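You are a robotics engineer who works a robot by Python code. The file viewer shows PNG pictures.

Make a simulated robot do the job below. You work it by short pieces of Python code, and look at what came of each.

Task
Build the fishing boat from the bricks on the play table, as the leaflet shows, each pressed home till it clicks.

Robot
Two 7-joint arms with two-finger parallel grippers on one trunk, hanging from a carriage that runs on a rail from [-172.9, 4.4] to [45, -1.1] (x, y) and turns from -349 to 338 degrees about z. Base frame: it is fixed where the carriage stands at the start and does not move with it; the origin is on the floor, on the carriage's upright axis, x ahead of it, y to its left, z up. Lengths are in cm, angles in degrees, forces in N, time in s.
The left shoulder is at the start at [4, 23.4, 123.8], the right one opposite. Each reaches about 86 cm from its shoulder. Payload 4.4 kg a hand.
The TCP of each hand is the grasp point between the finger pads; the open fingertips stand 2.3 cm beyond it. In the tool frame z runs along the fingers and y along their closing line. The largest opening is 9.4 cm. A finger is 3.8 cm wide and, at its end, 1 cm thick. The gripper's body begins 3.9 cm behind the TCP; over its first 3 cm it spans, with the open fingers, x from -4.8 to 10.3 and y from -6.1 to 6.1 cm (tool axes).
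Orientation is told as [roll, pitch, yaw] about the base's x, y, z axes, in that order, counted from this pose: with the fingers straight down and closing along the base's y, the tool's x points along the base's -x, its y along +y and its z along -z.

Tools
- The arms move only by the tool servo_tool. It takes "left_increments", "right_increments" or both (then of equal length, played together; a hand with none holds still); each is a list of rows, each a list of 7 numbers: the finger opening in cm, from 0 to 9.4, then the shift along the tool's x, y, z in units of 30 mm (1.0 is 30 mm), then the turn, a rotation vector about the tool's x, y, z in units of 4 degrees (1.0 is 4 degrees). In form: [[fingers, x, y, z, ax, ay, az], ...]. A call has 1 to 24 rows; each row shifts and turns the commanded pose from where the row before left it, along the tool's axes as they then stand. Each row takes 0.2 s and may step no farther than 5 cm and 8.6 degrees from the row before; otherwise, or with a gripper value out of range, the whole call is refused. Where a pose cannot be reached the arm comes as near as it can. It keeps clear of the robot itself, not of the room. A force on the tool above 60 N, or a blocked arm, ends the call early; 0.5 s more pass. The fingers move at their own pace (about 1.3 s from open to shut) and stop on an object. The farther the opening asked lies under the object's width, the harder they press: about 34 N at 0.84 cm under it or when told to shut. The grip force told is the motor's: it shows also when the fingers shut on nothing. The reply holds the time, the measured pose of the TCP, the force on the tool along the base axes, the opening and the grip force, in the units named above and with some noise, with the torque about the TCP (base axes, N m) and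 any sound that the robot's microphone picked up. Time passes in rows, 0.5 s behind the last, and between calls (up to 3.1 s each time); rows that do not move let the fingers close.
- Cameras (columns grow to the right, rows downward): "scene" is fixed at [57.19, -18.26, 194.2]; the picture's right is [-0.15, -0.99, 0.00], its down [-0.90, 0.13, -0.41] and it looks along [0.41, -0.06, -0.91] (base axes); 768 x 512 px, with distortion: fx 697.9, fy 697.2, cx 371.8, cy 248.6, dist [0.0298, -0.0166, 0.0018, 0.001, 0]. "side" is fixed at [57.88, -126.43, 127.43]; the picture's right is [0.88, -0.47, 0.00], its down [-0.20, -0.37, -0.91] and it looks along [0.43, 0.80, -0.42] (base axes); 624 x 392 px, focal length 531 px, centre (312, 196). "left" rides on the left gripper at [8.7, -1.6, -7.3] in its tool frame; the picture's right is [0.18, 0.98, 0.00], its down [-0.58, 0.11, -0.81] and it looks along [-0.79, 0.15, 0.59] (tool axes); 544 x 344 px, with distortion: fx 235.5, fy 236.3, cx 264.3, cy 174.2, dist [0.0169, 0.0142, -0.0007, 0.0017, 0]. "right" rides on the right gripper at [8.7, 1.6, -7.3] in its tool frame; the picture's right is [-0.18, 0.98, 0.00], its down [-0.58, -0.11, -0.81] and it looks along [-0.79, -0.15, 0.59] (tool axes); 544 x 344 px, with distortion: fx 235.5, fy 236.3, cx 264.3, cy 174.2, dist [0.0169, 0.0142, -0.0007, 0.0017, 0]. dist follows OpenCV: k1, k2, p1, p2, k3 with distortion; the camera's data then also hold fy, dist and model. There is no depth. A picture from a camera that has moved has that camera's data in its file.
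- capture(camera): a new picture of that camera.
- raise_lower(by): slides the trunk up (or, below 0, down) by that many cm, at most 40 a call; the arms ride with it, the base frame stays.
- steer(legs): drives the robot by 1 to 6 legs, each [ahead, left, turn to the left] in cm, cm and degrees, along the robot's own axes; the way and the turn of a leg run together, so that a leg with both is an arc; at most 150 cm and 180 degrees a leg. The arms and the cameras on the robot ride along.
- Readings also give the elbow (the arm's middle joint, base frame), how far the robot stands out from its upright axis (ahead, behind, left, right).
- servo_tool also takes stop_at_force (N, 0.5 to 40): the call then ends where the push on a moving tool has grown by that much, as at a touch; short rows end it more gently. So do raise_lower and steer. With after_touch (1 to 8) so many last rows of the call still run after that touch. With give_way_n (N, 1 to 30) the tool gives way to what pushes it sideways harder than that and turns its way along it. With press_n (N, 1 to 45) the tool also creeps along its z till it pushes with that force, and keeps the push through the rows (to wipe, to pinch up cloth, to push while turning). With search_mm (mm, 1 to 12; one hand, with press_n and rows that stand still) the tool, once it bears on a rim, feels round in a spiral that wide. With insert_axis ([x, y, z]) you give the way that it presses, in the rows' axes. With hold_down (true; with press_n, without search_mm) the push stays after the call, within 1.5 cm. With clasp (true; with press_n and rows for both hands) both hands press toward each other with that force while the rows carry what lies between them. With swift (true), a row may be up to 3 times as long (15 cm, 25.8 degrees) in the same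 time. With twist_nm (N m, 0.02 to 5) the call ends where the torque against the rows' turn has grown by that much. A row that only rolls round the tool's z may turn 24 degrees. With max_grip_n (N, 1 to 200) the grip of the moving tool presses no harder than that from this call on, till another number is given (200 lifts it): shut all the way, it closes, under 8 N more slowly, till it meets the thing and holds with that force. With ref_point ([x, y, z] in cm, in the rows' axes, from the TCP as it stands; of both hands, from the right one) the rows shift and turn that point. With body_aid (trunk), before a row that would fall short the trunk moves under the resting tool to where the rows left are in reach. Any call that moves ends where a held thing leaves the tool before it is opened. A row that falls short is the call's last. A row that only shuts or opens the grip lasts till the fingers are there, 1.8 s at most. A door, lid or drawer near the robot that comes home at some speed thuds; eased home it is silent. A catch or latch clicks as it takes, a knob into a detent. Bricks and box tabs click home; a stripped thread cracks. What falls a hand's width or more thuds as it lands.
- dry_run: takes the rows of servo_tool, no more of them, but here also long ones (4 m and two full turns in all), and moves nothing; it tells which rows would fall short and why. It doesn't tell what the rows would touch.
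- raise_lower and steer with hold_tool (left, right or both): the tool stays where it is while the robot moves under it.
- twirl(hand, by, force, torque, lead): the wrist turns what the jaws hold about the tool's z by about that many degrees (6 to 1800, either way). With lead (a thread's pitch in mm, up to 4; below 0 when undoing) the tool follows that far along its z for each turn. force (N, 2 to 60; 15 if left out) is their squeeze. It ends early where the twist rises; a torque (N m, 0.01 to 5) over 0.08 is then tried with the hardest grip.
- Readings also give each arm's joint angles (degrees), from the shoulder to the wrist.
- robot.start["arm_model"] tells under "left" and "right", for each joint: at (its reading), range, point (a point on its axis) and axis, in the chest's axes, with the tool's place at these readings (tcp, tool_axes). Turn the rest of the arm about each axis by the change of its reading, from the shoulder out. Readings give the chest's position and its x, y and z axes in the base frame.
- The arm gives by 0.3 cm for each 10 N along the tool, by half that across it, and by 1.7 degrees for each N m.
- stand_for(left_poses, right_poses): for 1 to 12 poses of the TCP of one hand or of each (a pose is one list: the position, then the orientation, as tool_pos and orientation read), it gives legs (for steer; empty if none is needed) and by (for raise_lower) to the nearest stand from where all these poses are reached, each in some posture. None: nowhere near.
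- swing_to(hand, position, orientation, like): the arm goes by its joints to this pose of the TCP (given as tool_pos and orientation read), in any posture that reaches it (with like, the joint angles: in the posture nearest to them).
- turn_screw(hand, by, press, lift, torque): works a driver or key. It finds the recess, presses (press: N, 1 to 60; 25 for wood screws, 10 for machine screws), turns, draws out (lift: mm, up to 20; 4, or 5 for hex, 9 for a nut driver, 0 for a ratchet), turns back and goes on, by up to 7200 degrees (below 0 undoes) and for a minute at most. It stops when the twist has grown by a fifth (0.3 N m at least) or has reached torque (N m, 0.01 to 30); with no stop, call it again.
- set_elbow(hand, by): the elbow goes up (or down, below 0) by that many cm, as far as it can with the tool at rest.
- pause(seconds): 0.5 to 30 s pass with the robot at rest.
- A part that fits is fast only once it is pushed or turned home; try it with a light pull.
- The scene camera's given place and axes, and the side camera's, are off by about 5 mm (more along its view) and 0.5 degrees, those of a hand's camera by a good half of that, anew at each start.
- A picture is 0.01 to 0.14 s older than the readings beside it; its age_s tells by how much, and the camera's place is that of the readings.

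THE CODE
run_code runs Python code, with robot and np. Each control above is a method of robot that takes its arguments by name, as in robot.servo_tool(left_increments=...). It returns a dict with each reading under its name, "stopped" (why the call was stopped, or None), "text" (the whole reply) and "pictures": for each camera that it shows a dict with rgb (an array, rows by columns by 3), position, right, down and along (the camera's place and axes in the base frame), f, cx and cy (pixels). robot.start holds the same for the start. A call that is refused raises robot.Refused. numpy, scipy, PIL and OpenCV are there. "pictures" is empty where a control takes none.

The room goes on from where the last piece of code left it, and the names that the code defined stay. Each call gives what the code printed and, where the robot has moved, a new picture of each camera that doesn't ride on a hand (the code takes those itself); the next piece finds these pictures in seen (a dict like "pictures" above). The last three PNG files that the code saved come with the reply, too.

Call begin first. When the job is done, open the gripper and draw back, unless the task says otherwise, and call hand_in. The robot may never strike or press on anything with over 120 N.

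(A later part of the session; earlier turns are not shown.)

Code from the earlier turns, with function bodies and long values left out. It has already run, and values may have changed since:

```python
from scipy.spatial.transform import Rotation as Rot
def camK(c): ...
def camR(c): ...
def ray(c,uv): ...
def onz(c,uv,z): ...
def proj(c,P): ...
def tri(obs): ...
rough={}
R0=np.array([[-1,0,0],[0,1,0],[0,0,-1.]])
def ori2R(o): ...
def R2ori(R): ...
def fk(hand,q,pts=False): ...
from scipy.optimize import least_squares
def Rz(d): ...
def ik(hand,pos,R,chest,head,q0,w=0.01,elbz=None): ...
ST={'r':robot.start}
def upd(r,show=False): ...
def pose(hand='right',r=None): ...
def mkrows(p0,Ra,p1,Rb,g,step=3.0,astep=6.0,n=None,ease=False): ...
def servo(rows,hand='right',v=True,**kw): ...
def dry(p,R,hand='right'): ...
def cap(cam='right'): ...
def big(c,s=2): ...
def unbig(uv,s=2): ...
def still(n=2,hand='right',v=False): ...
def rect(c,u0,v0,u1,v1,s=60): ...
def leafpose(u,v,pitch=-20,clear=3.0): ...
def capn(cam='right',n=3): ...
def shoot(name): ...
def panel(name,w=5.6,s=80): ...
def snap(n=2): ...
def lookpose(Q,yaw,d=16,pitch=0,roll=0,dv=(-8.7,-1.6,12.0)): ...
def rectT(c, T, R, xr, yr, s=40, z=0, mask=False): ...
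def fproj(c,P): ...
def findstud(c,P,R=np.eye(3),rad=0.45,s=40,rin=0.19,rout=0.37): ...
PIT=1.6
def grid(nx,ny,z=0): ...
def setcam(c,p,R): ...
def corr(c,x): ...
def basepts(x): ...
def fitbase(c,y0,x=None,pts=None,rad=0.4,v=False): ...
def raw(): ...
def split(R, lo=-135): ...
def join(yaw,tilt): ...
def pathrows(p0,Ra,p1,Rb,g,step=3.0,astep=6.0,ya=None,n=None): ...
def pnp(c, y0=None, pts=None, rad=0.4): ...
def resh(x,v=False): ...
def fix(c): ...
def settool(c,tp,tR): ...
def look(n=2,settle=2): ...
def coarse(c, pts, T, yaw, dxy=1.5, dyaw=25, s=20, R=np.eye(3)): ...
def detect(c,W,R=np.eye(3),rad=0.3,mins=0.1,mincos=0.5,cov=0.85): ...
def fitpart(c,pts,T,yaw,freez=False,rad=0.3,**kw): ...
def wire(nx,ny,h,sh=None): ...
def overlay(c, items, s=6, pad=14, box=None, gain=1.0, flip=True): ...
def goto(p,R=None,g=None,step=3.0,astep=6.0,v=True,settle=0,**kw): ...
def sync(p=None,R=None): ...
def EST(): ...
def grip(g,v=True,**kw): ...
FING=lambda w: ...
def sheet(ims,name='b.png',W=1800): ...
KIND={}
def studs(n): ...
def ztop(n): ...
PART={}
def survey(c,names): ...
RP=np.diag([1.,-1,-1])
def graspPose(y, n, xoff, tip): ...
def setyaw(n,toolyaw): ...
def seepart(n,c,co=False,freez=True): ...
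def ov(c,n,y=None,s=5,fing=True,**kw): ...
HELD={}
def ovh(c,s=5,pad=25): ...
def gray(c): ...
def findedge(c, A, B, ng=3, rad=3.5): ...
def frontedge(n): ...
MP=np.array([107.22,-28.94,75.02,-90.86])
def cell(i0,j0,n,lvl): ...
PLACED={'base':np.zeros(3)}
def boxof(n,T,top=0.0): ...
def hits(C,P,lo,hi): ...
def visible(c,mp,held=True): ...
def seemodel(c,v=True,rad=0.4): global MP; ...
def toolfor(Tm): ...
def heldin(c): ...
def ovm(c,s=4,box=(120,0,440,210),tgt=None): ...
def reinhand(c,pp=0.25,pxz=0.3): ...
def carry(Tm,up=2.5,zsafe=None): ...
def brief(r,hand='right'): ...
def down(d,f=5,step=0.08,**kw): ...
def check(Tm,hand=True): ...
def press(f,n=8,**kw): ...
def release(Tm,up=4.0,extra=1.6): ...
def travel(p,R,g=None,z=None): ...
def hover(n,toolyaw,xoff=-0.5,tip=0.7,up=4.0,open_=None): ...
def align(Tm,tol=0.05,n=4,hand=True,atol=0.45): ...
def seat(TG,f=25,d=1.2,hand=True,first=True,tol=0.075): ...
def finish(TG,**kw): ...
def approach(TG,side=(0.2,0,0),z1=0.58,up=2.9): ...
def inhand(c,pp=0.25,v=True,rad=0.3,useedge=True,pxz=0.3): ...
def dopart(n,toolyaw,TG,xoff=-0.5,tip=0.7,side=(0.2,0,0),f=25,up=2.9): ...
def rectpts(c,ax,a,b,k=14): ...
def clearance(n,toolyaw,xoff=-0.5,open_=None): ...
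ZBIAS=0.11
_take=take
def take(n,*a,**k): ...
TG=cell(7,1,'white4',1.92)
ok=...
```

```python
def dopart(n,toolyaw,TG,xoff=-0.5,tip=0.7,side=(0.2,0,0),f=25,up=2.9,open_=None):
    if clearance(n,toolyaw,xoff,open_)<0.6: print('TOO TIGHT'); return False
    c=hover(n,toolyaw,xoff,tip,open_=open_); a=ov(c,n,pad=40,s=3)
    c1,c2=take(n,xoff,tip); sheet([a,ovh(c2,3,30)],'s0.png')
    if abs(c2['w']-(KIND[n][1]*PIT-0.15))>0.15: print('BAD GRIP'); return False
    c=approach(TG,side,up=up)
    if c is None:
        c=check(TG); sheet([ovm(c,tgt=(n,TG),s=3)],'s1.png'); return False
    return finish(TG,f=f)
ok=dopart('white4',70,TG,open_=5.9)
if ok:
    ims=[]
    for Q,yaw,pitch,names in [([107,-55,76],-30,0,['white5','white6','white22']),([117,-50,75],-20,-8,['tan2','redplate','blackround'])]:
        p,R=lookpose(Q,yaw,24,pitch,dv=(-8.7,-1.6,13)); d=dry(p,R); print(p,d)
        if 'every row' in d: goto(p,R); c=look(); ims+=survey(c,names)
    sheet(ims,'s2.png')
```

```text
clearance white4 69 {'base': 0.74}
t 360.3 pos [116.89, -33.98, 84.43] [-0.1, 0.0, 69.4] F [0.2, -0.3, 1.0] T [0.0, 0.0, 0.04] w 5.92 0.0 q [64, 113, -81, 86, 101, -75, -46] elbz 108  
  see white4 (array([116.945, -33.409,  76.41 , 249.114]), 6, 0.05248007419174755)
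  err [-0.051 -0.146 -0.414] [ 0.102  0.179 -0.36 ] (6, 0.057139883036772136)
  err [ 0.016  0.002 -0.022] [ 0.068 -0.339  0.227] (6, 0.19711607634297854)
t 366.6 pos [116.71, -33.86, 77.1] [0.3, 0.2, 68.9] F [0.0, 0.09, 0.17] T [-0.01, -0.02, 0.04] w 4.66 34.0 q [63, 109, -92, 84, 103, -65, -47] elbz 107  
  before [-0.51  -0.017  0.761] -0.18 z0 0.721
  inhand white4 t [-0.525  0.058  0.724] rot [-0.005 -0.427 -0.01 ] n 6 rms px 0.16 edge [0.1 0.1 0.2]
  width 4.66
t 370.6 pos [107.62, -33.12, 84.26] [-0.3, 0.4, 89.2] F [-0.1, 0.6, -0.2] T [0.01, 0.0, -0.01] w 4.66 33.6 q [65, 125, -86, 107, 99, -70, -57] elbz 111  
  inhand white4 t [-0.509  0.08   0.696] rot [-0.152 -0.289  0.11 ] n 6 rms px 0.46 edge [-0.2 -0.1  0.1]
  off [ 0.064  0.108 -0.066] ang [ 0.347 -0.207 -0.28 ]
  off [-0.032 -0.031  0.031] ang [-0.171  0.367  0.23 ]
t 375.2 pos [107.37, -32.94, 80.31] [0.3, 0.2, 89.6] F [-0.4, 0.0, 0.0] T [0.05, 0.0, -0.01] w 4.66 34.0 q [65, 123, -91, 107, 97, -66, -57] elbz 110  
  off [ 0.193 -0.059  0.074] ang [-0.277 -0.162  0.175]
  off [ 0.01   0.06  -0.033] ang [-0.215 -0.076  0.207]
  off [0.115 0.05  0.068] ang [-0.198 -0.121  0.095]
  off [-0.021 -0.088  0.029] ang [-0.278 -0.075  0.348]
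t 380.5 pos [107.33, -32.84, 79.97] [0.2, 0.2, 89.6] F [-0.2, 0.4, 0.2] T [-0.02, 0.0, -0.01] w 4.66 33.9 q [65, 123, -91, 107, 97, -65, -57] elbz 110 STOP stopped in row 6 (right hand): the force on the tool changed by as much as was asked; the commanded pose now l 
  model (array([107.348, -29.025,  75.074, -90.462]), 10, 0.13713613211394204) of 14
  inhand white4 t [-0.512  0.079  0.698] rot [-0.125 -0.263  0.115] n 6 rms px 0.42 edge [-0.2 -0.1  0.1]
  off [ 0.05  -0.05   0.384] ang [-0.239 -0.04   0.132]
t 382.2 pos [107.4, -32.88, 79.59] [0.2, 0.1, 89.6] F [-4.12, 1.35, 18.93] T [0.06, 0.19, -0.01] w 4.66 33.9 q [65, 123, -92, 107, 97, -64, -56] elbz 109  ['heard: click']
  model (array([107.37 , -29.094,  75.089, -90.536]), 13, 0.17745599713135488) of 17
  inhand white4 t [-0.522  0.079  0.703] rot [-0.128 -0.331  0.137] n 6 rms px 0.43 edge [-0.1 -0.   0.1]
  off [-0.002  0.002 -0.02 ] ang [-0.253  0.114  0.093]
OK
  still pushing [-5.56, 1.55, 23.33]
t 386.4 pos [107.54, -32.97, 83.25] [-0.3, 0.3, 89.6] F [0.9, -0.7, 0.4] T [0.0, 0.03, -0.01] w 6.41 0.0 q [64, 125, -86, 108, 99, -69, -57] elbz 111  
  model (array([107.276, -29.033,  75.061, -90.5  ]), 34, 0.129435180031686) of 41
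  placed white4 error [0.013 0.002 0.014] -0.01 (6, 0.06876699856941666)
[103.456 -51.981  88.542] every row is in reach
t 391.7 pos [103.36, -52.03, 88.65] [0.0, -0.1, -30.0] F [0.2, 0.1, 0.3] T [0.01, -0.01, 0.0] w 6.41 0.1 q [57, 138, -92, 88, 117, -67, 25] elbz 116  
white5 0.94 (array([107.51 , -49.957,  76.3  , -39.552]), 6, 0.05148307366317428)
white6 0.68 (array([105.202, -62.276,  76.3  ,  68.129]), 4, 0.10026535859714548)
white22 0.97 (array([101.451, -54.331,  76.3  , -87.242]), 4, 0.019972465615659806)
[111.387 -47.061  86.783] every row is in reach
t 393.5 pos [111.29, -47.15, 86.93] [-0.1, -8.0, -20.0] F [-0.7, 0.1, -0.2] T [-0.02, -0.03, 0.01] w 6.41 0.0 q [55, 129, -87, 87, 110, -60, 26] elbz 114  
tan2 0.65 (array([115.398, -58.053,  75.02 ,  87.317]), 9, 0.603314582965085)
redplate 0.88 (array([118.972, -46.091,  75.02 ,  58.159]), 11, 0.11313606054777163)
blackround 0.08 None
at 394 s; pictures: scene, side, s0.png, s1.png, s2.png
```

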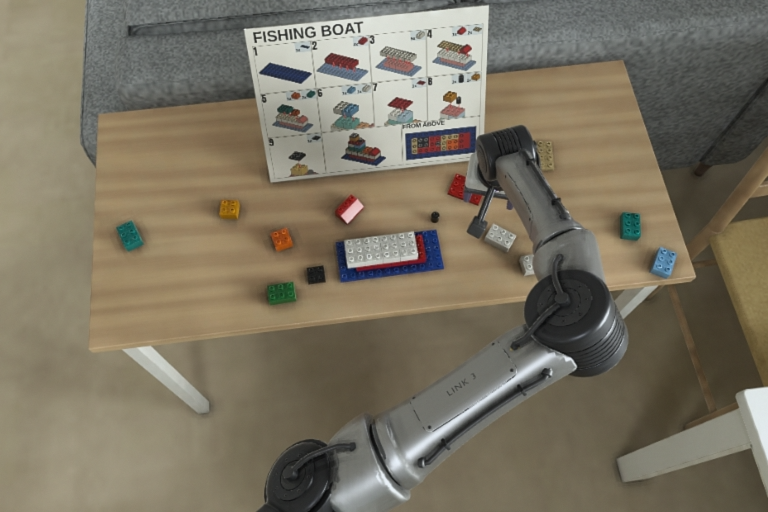

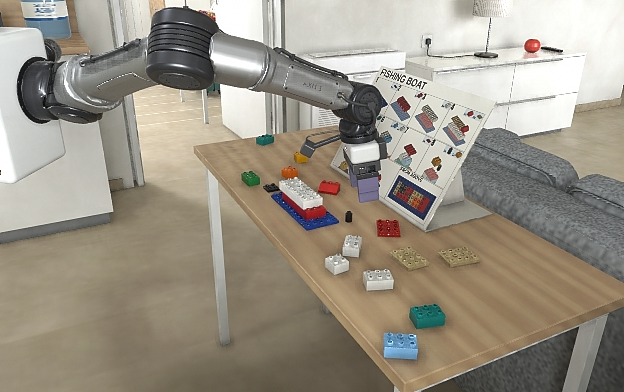

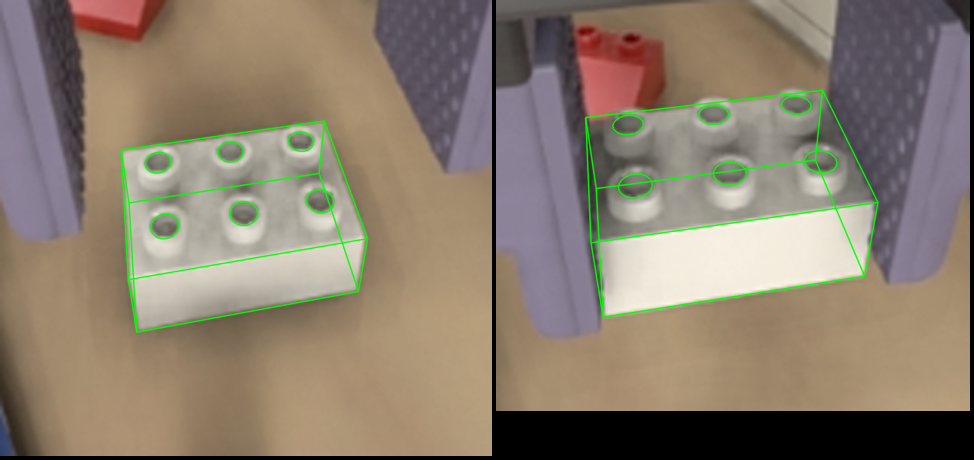

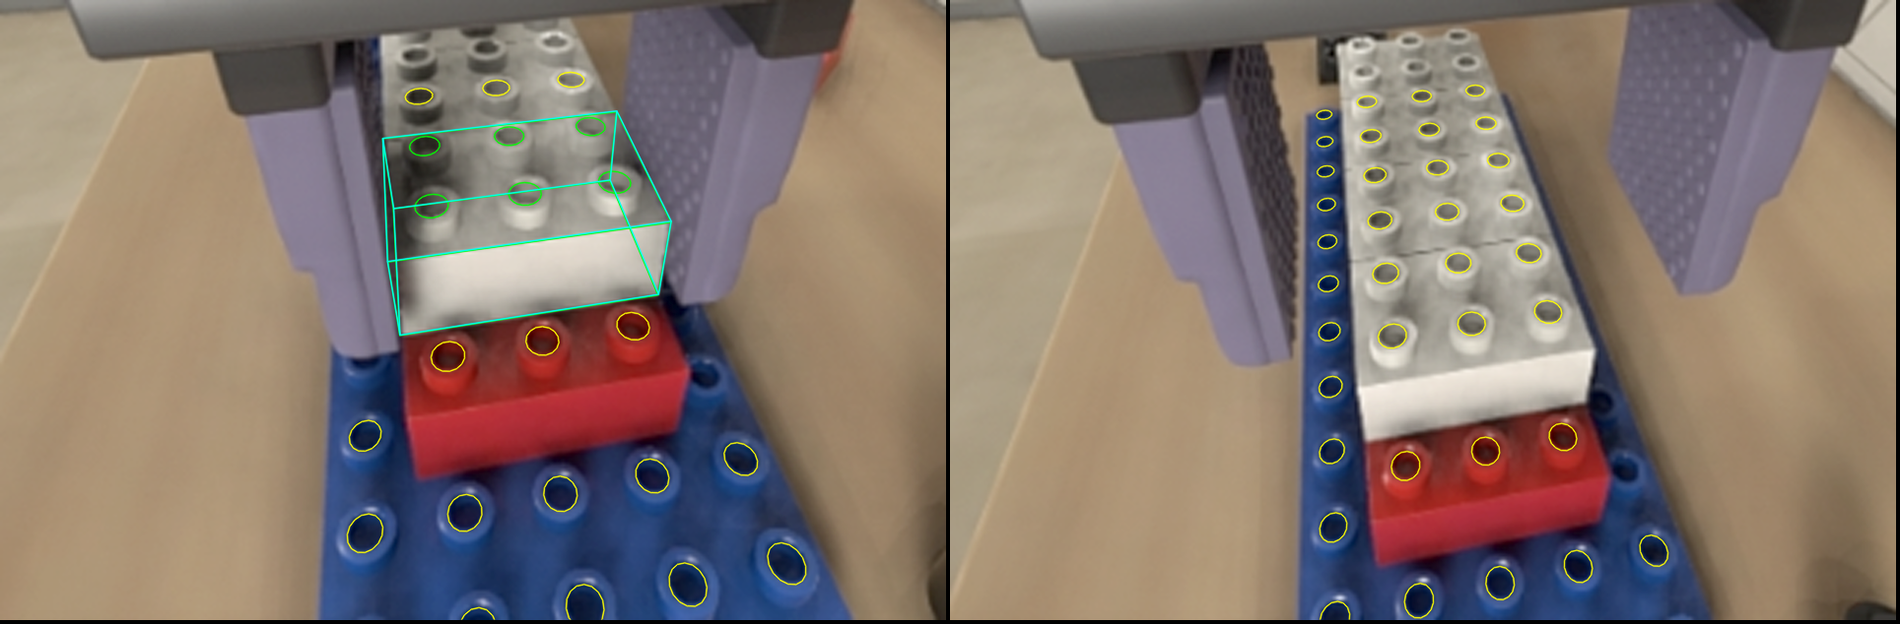

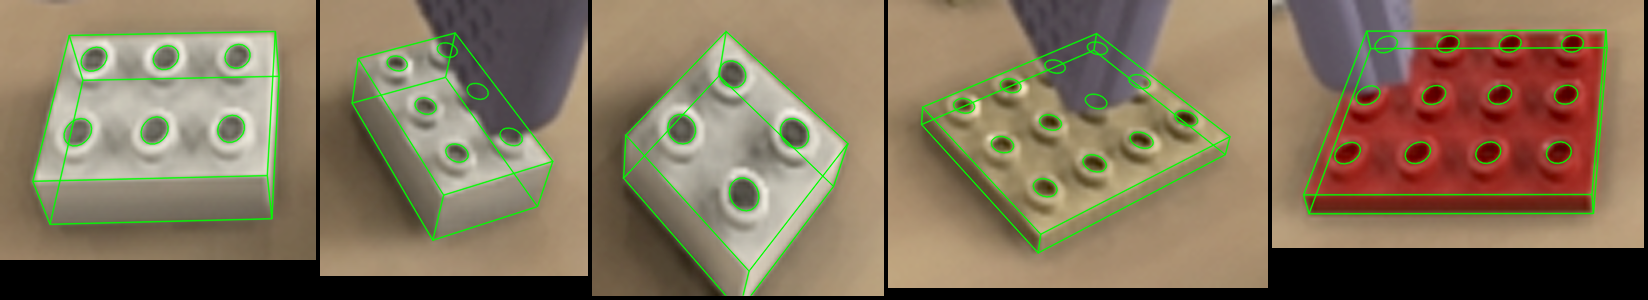

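```python
TG=cell(9,1,'white5',1.92)
ok=dopart('white5',-40,TG,xoff=-0.47,tip=0.45,f=18,open_=6.2)
```

```text
clearance white5 -40 {'white22': 0.47}
TOO TIGHT
at 394 s; pictures: none, as the robot has not moved
```

```python
clearance('white5',140,-0.47,6.0); p,R=graspPose(PART['white5'],'white5',-0.47,0.45); print(dry(p+[0,0,8],ori2R([0,0,60])))
ok=dopart('white5',140,TG,xoff=-0.47,tip=0.45,f=18,open_=6.0)
```

```text
clearance white5 140 {'white22': 0.67}
every row is in reach
clearance white5 140 {'white22': 0.67}
t 401.0 pos [107.77, -50.23, 84.43] [-0.1, -0.1, 140.3] F [0.1, 0.1, -0.9] T [0.0, -0.01, -0.01] w 6.04 0.2 q [74, 130, -94, 83, 103, -76, -138] elbz 108  
  see white5 (array([107.484, -49.985,  76.393, 320.615]), 6, 0.03838359105260468)
  err [ 0.033  0.037 -0.258] [ 0.366 -0.117 -0.213] (6, 0.16840977229970513)
  err [-0.056  0.022 -0.095] [-0.087 -0.021 -0.167] (6, 0.19240466234217793)
t 407.1 pos [107.9, -50.38, 76.83] [-0.1, -0.1, 140.4] F [0.08, 0.25, 0.07] T [0.01, -0.01, -0.01] w 4.65 34.1 q [79, 127, -106, 81, 101, -67, -139] elbz 105  
  before [-0.527  0.017  0.585] 0.07 z0 0.497
  inhand white5 t [-0.456  0.051  0.5  ] rot [ 0.018  0.237 -0.186] n 6 rms px 0.46 edge [-0.2 -0.3 -0.4]
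  width 4.65
t 411.9 pos [107.35, -36.05, 84.4] [-0.1, -0.2, 89.5] F [0.4, 0.6, -0.9] T [0.01, 0.01, 0.01] w 4.65 33.8 q [66, 127, -87, 104, 101, -71, -63] elbz 110  
  inhand white5 t [-0.394  0.088  0.49 ] rot [-0.138 -0.126  0.053] n 6 rms px 0.62 edge [-0.1  0.   0.1]
  off [0.104 0.196 0.067] ang [0.069 0.172 0.085]
  off [-0.032  0.002 -0.058] ang [0.15  0.203 0.078]
t 416.2 pos [107.24, -36.0, 80.25] [0.0, 0.2, 89.6] F [-0.1, -0.1, 0.0] T [0.0, -0.03, -0.04] w 4.65 33.5 q [66, 125, -93, 104, 98, -65, -62] elbz 110  
  off [ 0.154 -0.02   0.091] ang [-0.007 -0.283  0.075]
  off [ 0.074 -0.013  0.103] ang [-0.038 -0.256  0.074]
  off [ 0.057 -0.004 -0.099] ang [-0.042 -0.33   0.048]
  off [-0.017 -0.004 -0.114] ang [-0.018 -0.337  0.015]
t 421.1 pos [107.26, -35.72, 79.77] [0.0, 0.2, 89.7] F [-0.7, 0.5, 1.0] T [-0.02, -0.03, 0.04] w 4.65 33.7 q [66, 125, -94, 104, 98, -64, -62] elbz 110 STOP stopped in row 5 (right hand): the force on the tool changed by as much as was asked; the commanded pose now l 
  model (array([107.209, -28.907,  75.085, -90.167]), 9, 0.2078775492591617) of 9
  inhand white5 t [-0.395  0.087  0.492] rot [-0.124 -0.075  0.066] n 6 rms px 0.53 edge [-0.1 -0.   0.1]
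  off [0.002 0.001 0.325] ang [-0.033 -0.28  -0.155]
t 422.9 pos [107.42, -35.79, 79.36] [0.0, -0.1, 89.7] F [-4.21, 1.43, 14.74] T [0.11, 0.08, 0.05] w 4.65 34.3 q [66, 124, -94, 104, 98, -64, -62] elbz 109  ['heard: click']
  model (array([107.269, -28.907,  75.046, -90.194]), 8, 0.1481592719462999) of 8
  inhand white5 t [-0.396  0.09   0.488] rot [-0.152 -0.092  0.094] n 6 rms px 0.53 edge [-0.1  0.   0.1]
  off [ 0.024 -0.004  0.013] ang [-0.007  0.065 -0.1  ]
OK
  still pushing [-5.27, 1.39, 19.26]
t 426.5 pos [107.11, -35.82, 83.43] [0.0, 0.0, 89.7] F [0.4, -0.3, -0.8] T [-0.02, 0.01, -0.03] w 6.42 0.0 q [65, 127, -88, 105, 100, -69, -63] elbz 111  
  model (array([107.238, -28.926,  75.012, -90.2  ]), 36, 0.12354841794927096) of 38
  placed white5 error [0.021 0.001 0.036] 0.08 (6, 0.058905911134768695)
at 427 s; pictures: scene, side, s0.png, s1.png
```

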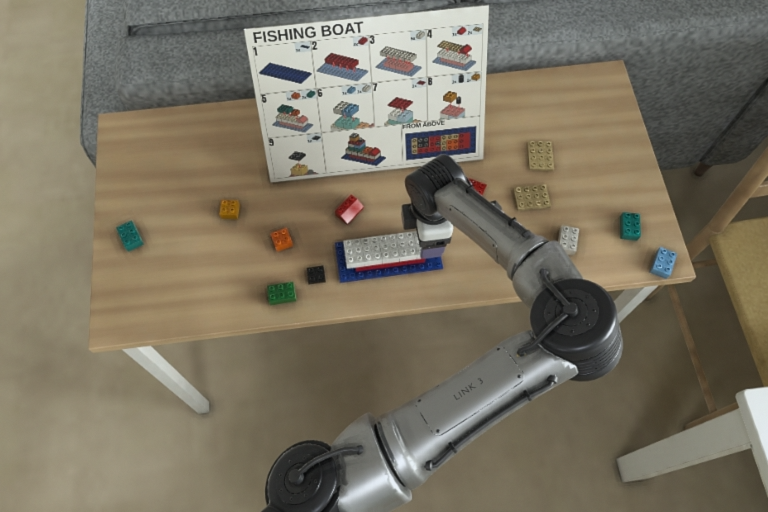

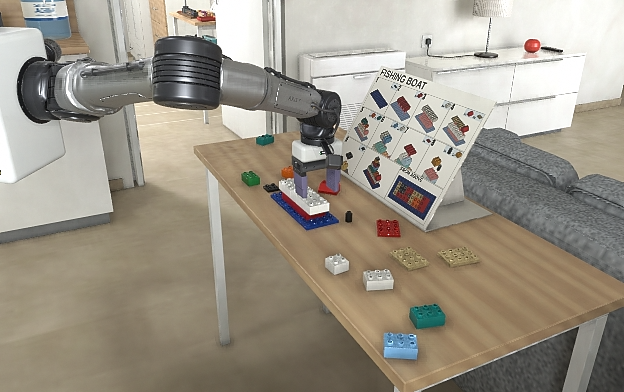

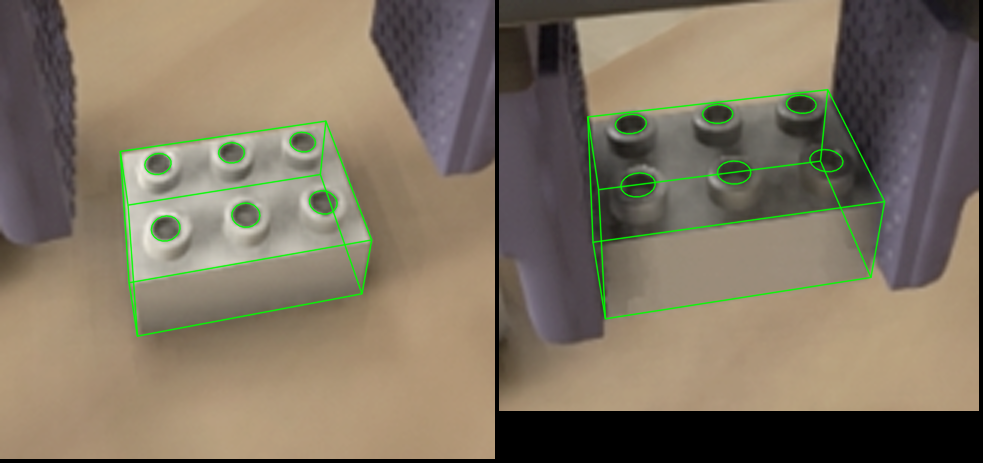

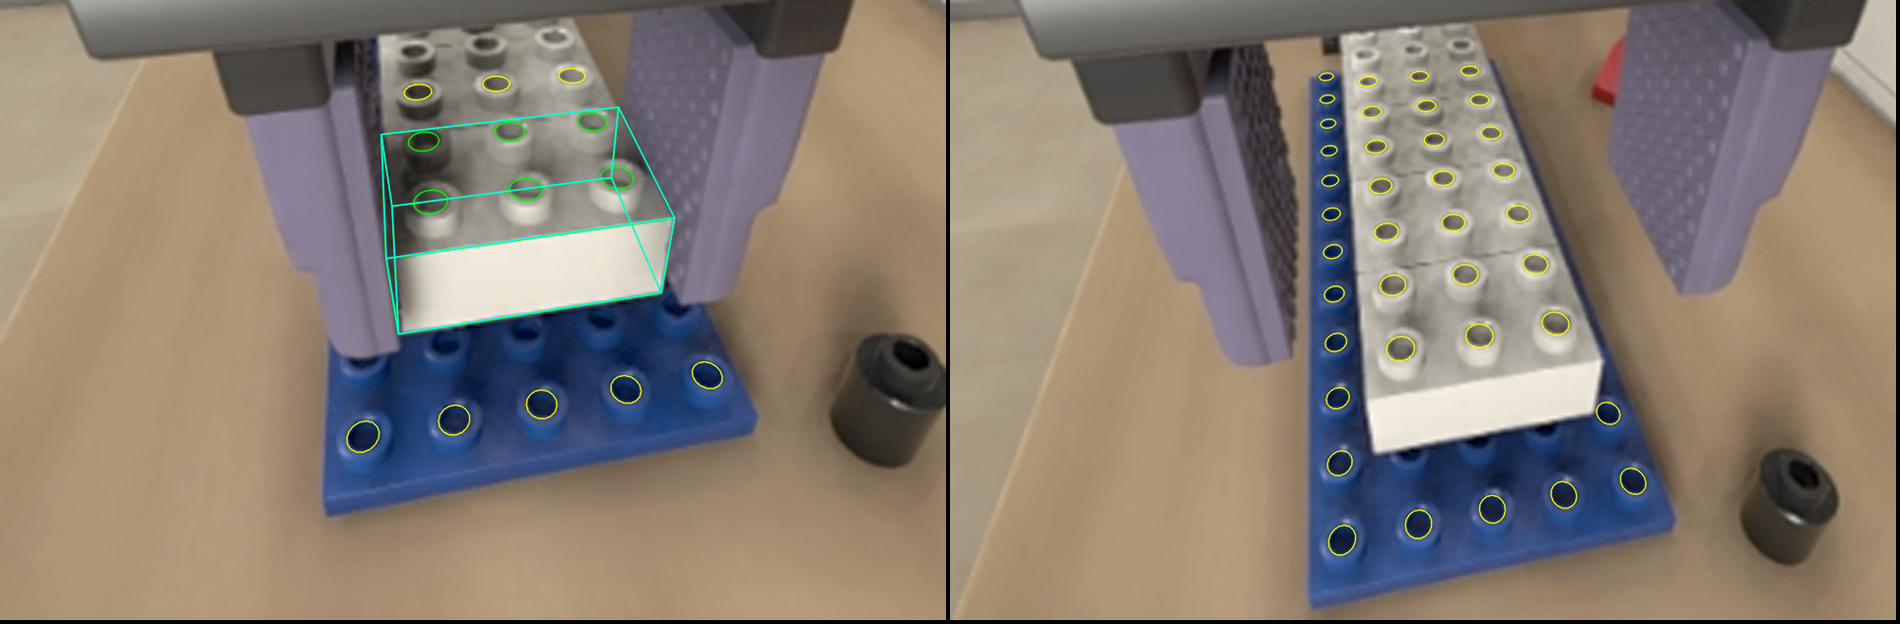

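```python
PART['tan1']=np.array([124.8,-62.2,75.02,-8.])
clearance('tan2',87,0,6.4); p,R=graspPose(PART['tan2'],'tan2',0,0.15); print(dry(p+[0,0,8],R)); print(dry(p,R))
c=hover('tan2',87,0,0.15,open_=6.4); a=ov(c,'tan2',pad=40,s=3)
c1,c2=take('tan2',0,0.13)
sheet([a,ov(c1,'tan2',pad=30,s=3),ovh(c2,3,30)],'s0.png')
```

```text
clearance tan2 87 {'tan1': 1.93}
every row is in reach
every row is in reach
t 430.0 pos [115.53, -58.18, 84.02] [0.2, 0.1, 87.4] F [-0.6, 0.1, -0.3] T [0.01, -0.02, 0.02] w 6.42 0.1 q [74, 111, -97, 41, 111, -80, -109] elbz 105  
  see tan2 (array([115.198, -58.166,  75.053, 267.488]), 12, 0.05857149547991253)
  err [ 0.087 -0.173 -0.35 ] [ 0.028 -0.26   0.095] (12, 0.1813035971397984)
  err [0.034 0.173 0.015] [ 0.137 -0.173  0.109] (12, 0.19763513461849277)
  err [-0.014 -0.088 -0.02 ] [ 0.084 -0.235  0.105] (12, 0.2432110974269445)
t 437.2 pos [115.33, -58.13, 76.52] [0.2, 0.1, 87.5] F [0.09, 0.22, 0.19] T [0.0, 0.01, 0.01] w 4.63 34.0 q [86, 109, -117, 39, 116, -72, -110] elbz 102  
  before [0.086 0.004 1.47 ] -0.09 z0 1.425
  inhand tan2 t [0.039 0.073 1.488] rot [-0.033 -0.306  0.05 ] n 12 rms px 0.26 edge [0.2 0.3 0.5]
  width 4.63
at 439 s; pictures: scene, side, s0.png
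```

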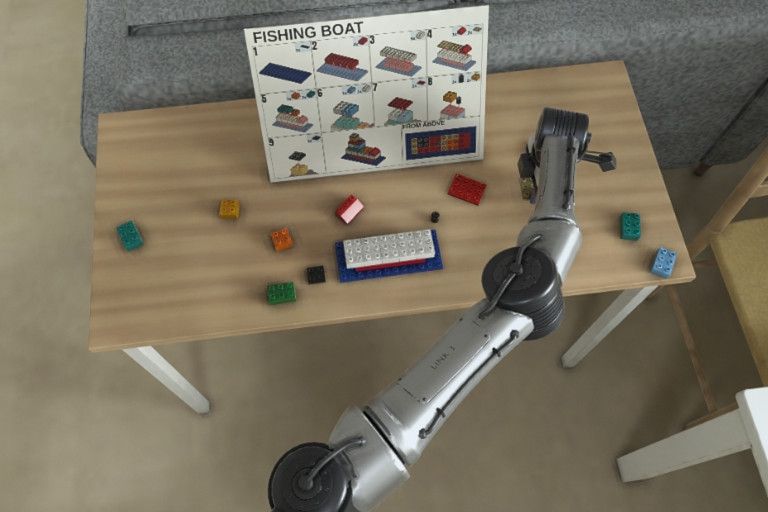

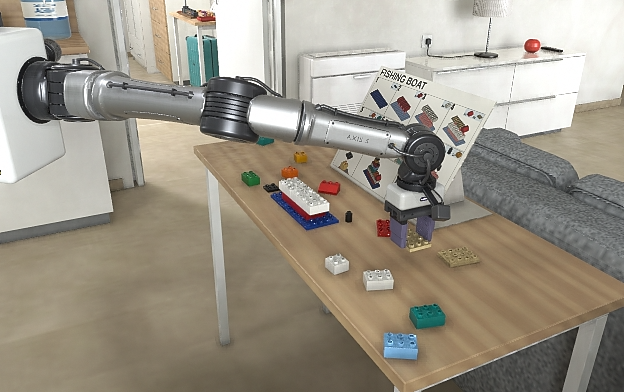

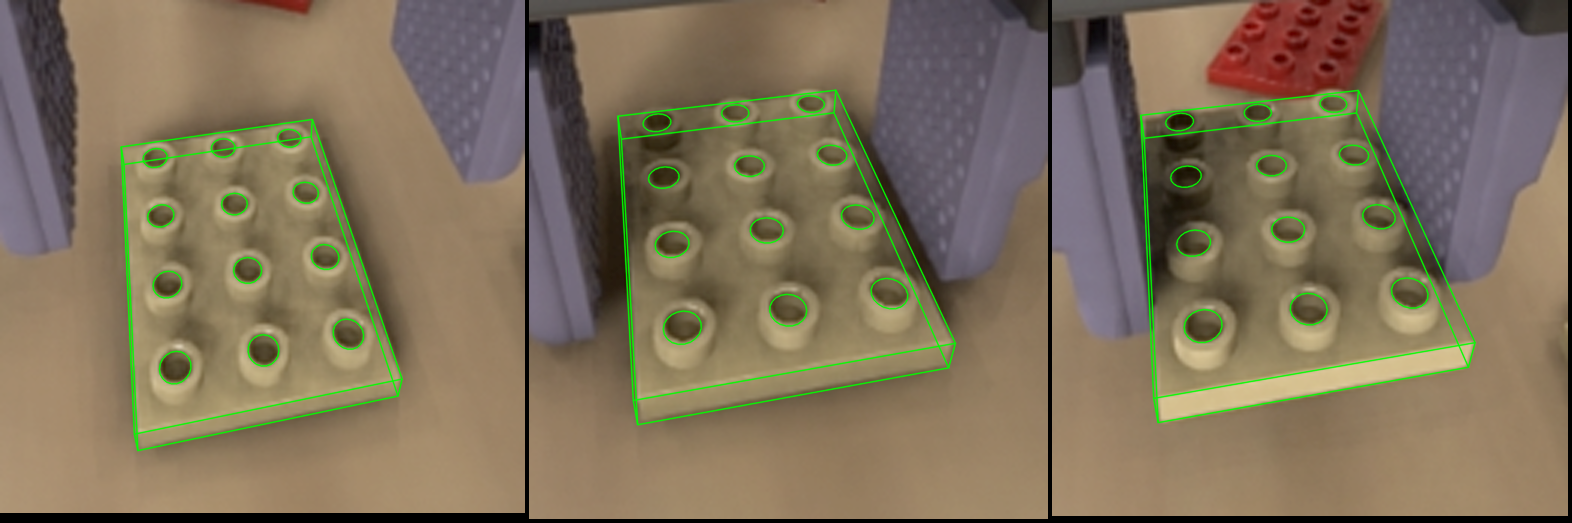

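```python
HELD['z0']=1.47
TG=cell(1,1,'tan2',3.84)
c=approach(TG,side=(0,0,0),up=1.8)
if c is None: c=check(TG); sheet([ovm(c,tgt=('tan2',TG),s=3)],'s1.png')
else: ok=finish(TG,f=35)
```

```text
t 442.7 pos [107.16, -24.13, 84.42] [0.0, -0.2, 89.7] F [-0.3, 0.4, -0.1] T [-0.01, -0.04, -0.02] w 4.63 34.4 q [62, 119, -78, 114, 97, -72, -43] elbz 110  
  inhand tan2 t [0.032 0.071 1.503] rot [-0.049 -0.302 -0.041] n 12 rms px 0.24 edge [0.2 0.3 0.4]
  off [ 0.085 -0.204 -0.016] ang [-0.066  0.202  0.031]
  off [ 0.017  0.011 -0.002] ang [-0.03   0.216 -0.018]
t 446.2 pos [107.35, -23.99, 81.77] [0.0, -0.2, 89.7] F [-0.8, 0.2, -0.4] T [-0.02, 0.01, -0.03] w 4.63 33.8 q [61, 117, -81, 114, 95, -68, -42] elbz 110  
  off [-0.177  0.044  0.148] ang [-0.04   0.156 -0.177]
  off [ 0.019  0.007 -0.039] ang [ 0.001  0.178 -0.018]
t 449.3 pos [107.47, -24.22, 81.43] [0.0, -0.2, 89.7] F [0.1, -0.4, 0.0] T [0.0, 0.02, 0.01] w 4.63 34.0 q [60, 117, -82, 114, 95, -68, -43] elbz 110 STOP stopped in row 6 (right hand): the force on the tool changed by as much as was asked; the commanded pose now l 
  model (array([107.317, -28.867,  75.04 , -90.203]), 6, 0.18067686950459297) of 27
  inhand tan2 t [0.026 0.07  1.508] rot [-0.032 -0.282 -0.036] n 12 rms px 0.24 edge [0.2 0.3 0.5]
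  off [0.113 0.06  0.393] ang [-0.047  0.223 -0.114]
  off [ 0.1    0.059 -0.038] ang [-0.033  0.3   -0.071]
  off [-0.028 -0.031 -0.082] ang [-0.044  0.227  0.073]
t 453.0 pos [107.48, -24.34, 81.29] [0.0, -0.2, 89.7] F [-0.5, -0.2, -0.4] T [-0.01, -0.03, -0.01] w 4.63 34.1 q [60, 117, -82, 114, 95, -68, -42] elbz 110 STOP stopped in row 6 (right hand): the force on the tool changed by as much as was asked; the commanded pose now l 
  model (array([107.266, -29.139,  75.071, -90.379]), 4, 0.12739011003335957) of 26
  off [-0.057  0.006  0.282] ang [-0.041  0.217  0.015]
t 454.8 pos [107.35, -24.09, 81.05] [0.1, -0.2, 89.6] F [-6.64, -0.59, 27.34] T [0.01, 0.19, 0.04] w 4.63 34.4 q [60, 117, -82, 114, 95, -67, -42] elbz 110  ['heard: click']
  model (array([107.287, -28.911,  75.076, -90.267]), 6, 0.10665394977635982) of 27
  inhand tan2 t [0.084 0.08  1.461] rot [-0.124 -0.213  0.048] n 12 rms px 0.29 edge [-3.1 -2.6]
  off [0.019 0.007 0.013] ang [-0.11   0.302 -0.156]
OK
  still pushing [-6.58, -0.34, 28.18]
t 459.0 pos [107.22, -23.92, 84.85] [-0.5, 0.4, 89.7] F [0.4, 0.2, 0.1] T [0.0, 0.0, 0.03] w 6.38 0.0 q [60, 119, -76, 115, 97, -72, -42] elbz 111  
  model (array([107.199, -28.969,  75.081, -90.199]), 17, 0.10172749313286737) of 42
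  placed tan2 error [0.005 0.001 0.01 ] -0.03 (12, 0.08532322892591768)
at 459 s; pictures: scene, side, s1.png
```

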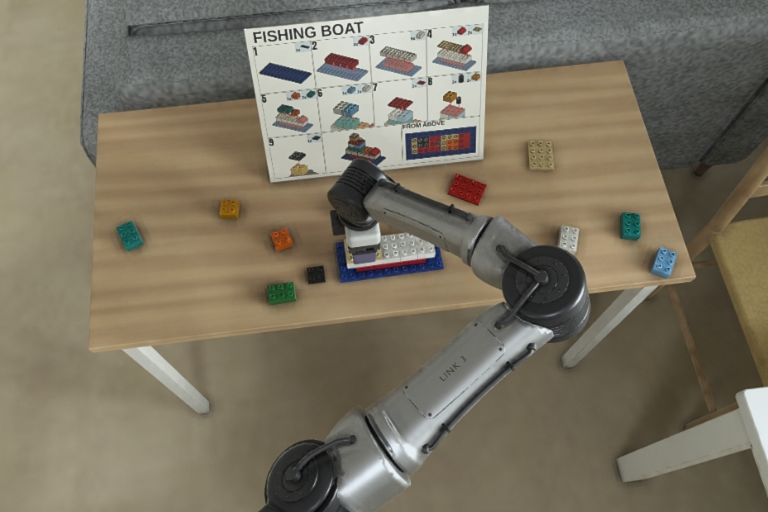

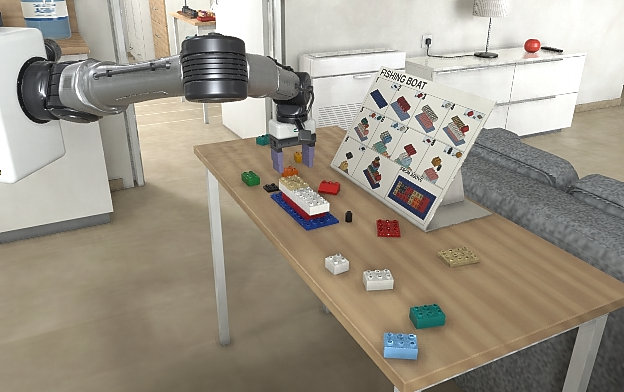

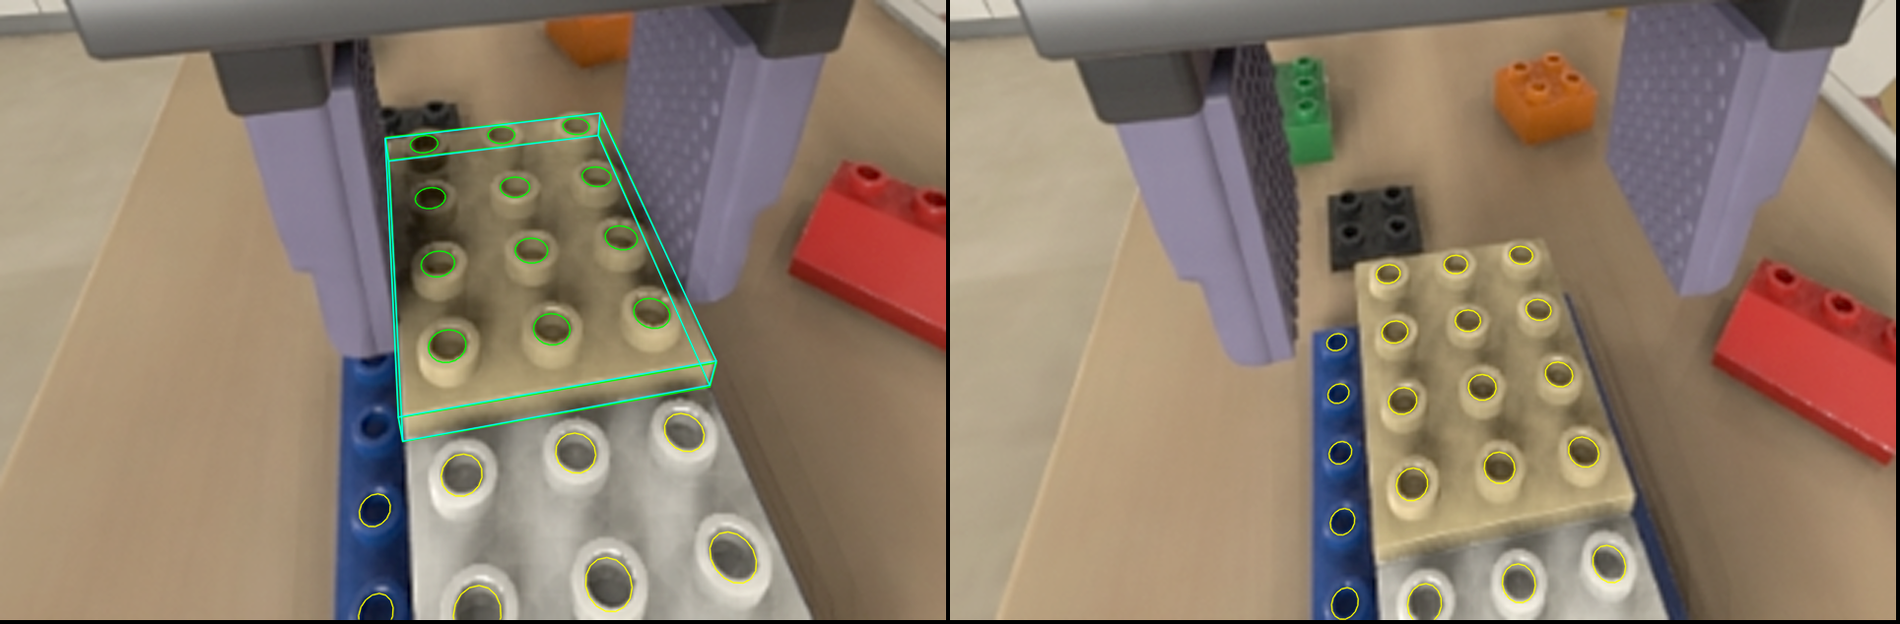

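```python
def Ry(d): return Rot.from_euler('y',d,degrees=True).as_matrix()
def tiltPose(y,t,cx,zc,camfar=True):
    # part X (yaw y[3]) points away from the robot; the lower fingertip corner goes to part x=cx, height zc over the table
    R=Rz(y[3])@Ry(-t)@(RP if camfar else Rz(180)@RP)
    corner=np.r_[y[:2]+Rz(y[3])[:2,0]*cx,74.0+zc]
    return corner-R@np.array([-1.9 if camfar else 1.9,0,2.3]),R
r=ST['r']; ch=np.array(r['chest position']); print(ch)
y=np.array([124.8,-62.2,75.02,-8.])
for cz in (102.5,94):
  for t in (30,34,38):
    p,R=tiltPose(y,t,-1.8,0.12)
    q,e,pts=ik('right',p,R,np.r_[ch[:2],cz],50.76,np.array([86,109,-117,30,116,-50,150.]),elbz=cz+2)
    print(cz,t,p,np.round(q),round(e,2),np.round(pts[3]),np.round(pts[5]),round(np.linalg.norm(pts[5]-pts[1]),1))
cl=cap('left'); sheet([np.array(big(cl,2))],'s0.png')
```

```text
[ 44.72  -1.12 102.34]
102.5 30 [123.508 -62.018  77.062] [ 127.  102. -146.   12.  126.  -53.  143.] 0.06 [ 92. -39.  97.] [115. -61.  91.] 70.3
102.5 34 [123.304 -61.99   77.089] [  89.  103. -142.   27.  163.  -40.  139.] 0.01 [ 90. -41. 100.] [114. -61.  91.] 69.5
102.5 38 [123.098 -61.961  77.102] [  84.  106. -134.   34.  163.  -33.  137.] 0.0 [ 88. -43. 101.] [113. -61.  90.] 68.7
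94 30 [123.508 -62.018  77.062] [  74.  106. -106.   28.  134.  -53.  151.] 0.0 [ 89. -42.  95.] [115. -61.  91.] 69.5
94 34 [123.304 -61.99   77.089] [  77.  111. -104.   36.  129.  -47.  154.] 0.0 [ 87. -44.  96.] [114. -61.  91.] 68.5
94 38 [123.098 -61.961  77.102] [  78.  114. -104.   42.  127.  -42.  156.] 0.0 [ 85. -45.  96.] [113. -61.  90.] 67.7
at 459 s; pictures: s0.png
```

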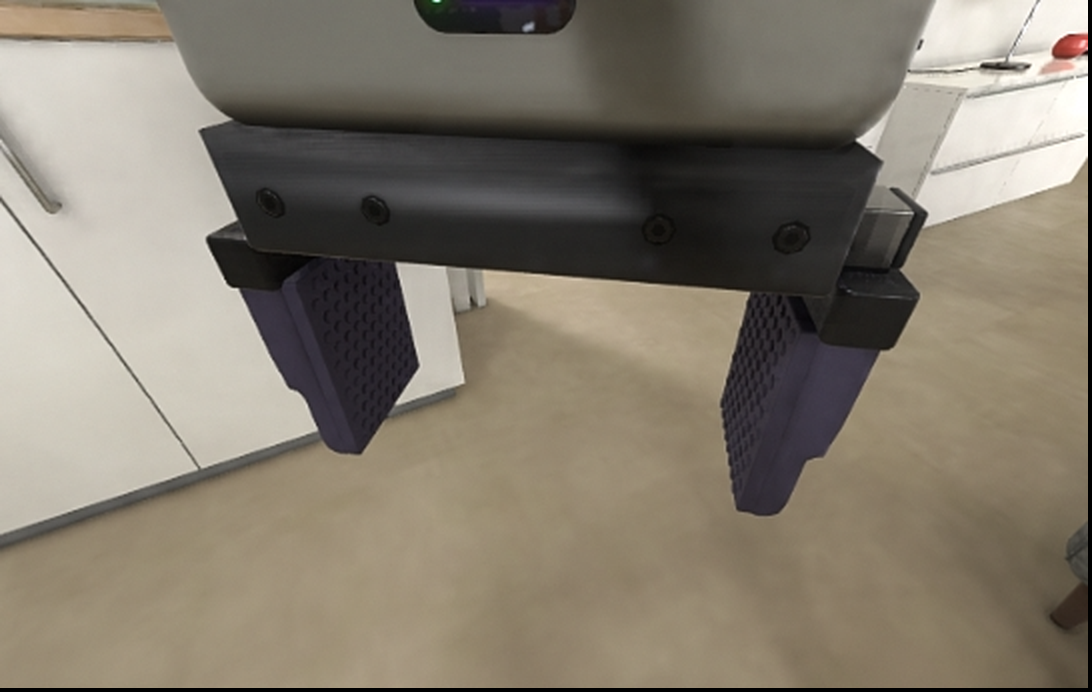

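```python
YLO=[-135]
def split(R,lo=None):
    lo=YLO[0] if lo is None else lo
    q=Rot.from_matrix(R@R0.T).as_quat(); yaw=np.degrees(2*np.arctan2(q[2],q[3])); yaw=(yaw-lo)%360+lo
    return yaw,Rot.from_matrix(R@R0.T@Rz(-yaw)).as_rotvec()
goto([107,-26,87],[0,0,80],v=False)
goto([108,-50,86],[0,0,-30])
r=upd(robot.raise_lower(by=-7,hold_tool='right')); brief(r); sync(); print(r['chest position'])
YLO[0]=-230
p,R=tiltPose(PART['tan1'],35,-1.8,0.12)
goto([114,-58,85],join(-150,split(R)[1]*0.7))
print(dry(p+[0,0,5],R))
goto(p+[0,0,5],R,g=6.8,step=2)
c=look(); sync(c['TP'],c['TR'])
b=coarse(c,studs('tan1'),PART['tan1'][:3],-8,dxy=0.8,dyaw=20); print(b); PART['tan1']=np.r_[b[1],b[2]]
seepart('tan1',c)
sheet([ov(c,'tan1',pad=80,s=3)],'s0.png')
```

```text
t 464.8 pos [107.99, -50.28, 86.07] [-0.3, 0.4, -30.2] F [0.9, -0.2, -0.4] T [0.01, 0.03, 0.0] w 6.38 0.1 q [58, 130, -92, 83, 115, -68, 28] elbz 114  
t 466.5 pos [107.96, -50.24, 86.1] [-0.4, 0.4, -30.0] F [0.3, 0.2, -0.1] T [0.01, -0.03, -0.01] w 6.38 0.1 q [55, 133, -82, 82, 117, -76, 28] elbz 109  
[44.71, -1.1, 95.21]
t 471.4 pos [114.04, -57.91, 84.85] [15.7, 19.5, -147.4] F [-0.7, 0.0, 0.1] T [-0.03, -0.03, -0.01] w 6.38 0.1 q [49, 131, -93, 70, 135, -45, 129] elbz 109  
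every row is in reach
t 473.1 pos [123.11, -61.89, 82.03] [-0.6, 35.1, 171.4] F [0.0, 0.0, 0.4] T [0.03, 0.01, 0.02] w 6.78 0.0 q [57, 112, -99, 38, 146, -45, 151] elbz 101  
(np.float32(0.94823235), array([124.1 , -62.1 ,  75.02]), np.float64(-10.0))
  see tan1 (array([124.104, -62.108,  74.971, -10.085]), 12, 0.06384640688968772)
at 474 s; pictures: scene, side, s0.png
```

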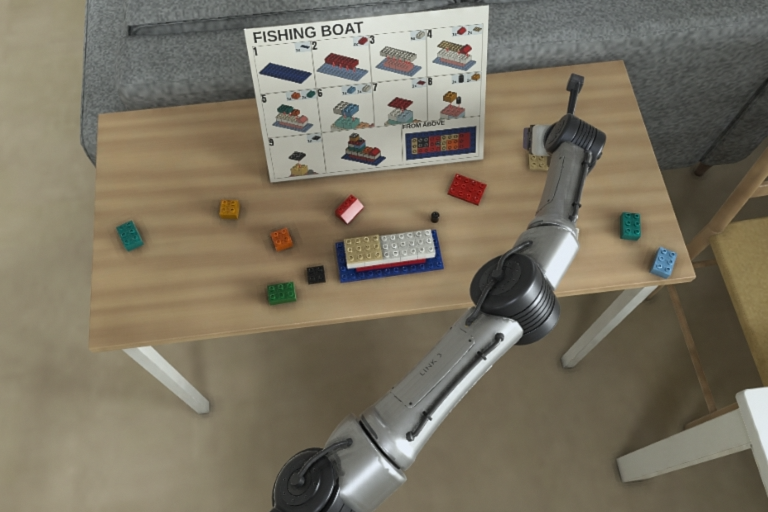

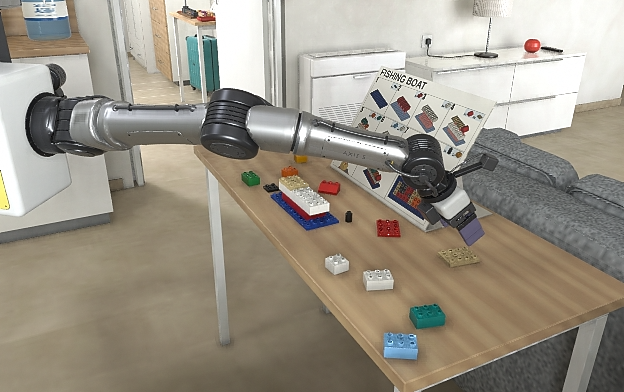

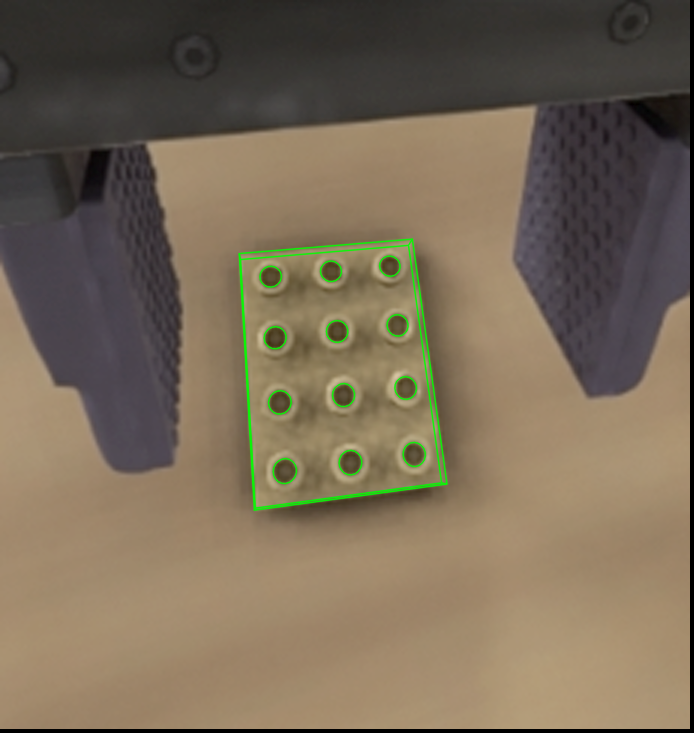

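```python
p,R=tiltPose(PART['tan1'],35,-1.0,0.05); print(dry(p,R))
goto(p+[0,0,0.8],R,step=1.5,g=6.2)
c=look(); sync(c['TP'],c['TR']); seepart('tan1',c); p,R=tiltPose(PART['tan1'],35,-1.0,0.05); print(p-c['TP'])
r=goto(p+[0,0,-0.35],R,step=0.08,stop_at_force=3)
c=look(); sync(c['TP'],c['TR']); seepart('tan1',c); print('vs plan',c['TP']-p)
goto(c['TP']+[0,0,0.06],c['TR'],v=False)
r=grip(0,max_grip_n=18)
p0,Ra=EST(); goto(p0+[0,0,1.2],Ra,step=0.4)
c2=look(); sync(c2['TP'],c2['TR']); y=PART['tan1']+[0,0,1.2,0]; f=fitpart(c2,studs('tan1'),y[:3],y[3],freez=True); print(f)
sheet([ov(c,'tan1',pad=50,s=3),ov(c2,'tan1',y=f[0] if f else y,pad=50,s=3)],'s0.png')
```

```text
every row is in reach
t 474.6 pos [123.53, -61.89, 77.88] [0.0, 35.2, 169.9] F [0.8, -0.8, -0.7] T [0.03, 0.02, 0.0] w 6.2 0.1 q [63, 110, -107, 38, 147, -41, 152] elbz 99  
  see tan1 (array([124.156, -62.099,  75.018,  -9.918]), 12, 0.1352007675680113)
[-0.087 -0.069 -0.854]
t 478.5 pos [123.35, -62.02, 77.0] [0.0, 35.2, 170.0] F [-0.6, 0.4, 1.4] T [-0.01, -0.03, 0.01] w 6.2 0.1 q [67, 110, -109, 37, 145, -41, 152] elbz 98 STOP stopped in row 14 (right hand): the force on the tool changed by as much as was asked; the commanded pose now  
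  see tan1 (array([124.166, -62.044,  75.053,  -9.79 ]), 12, 0.16785674614849053)
vs plan [-0.037 -0.05  -0.027]
t 481.2 pos [123.4, -62.08, 76.94] [0.0, 34.8, 170.0] F [0.05, 0.18, -0.09] T [-0.01, -0.01, -0.03] w 4.7 15.3 q [67, 109, -109, 36, 145, -42, 152] elbz 98  
t 482.1 pos [123.36, -62.09, 78.22] [0.1, 34.7, 170.0] F [0.8, 0.2, 0.7] T [0.01, -0.01, 0.0] w 4.7 16.2 q [64, 110, -106, 37, 144, -42, 153] elbz 98  
(array([124.11 , -62.279,  76.269,  -9.602]), 12, 0.24376975252164196)
at 483 s; pictures: scene, side, s0.png
```

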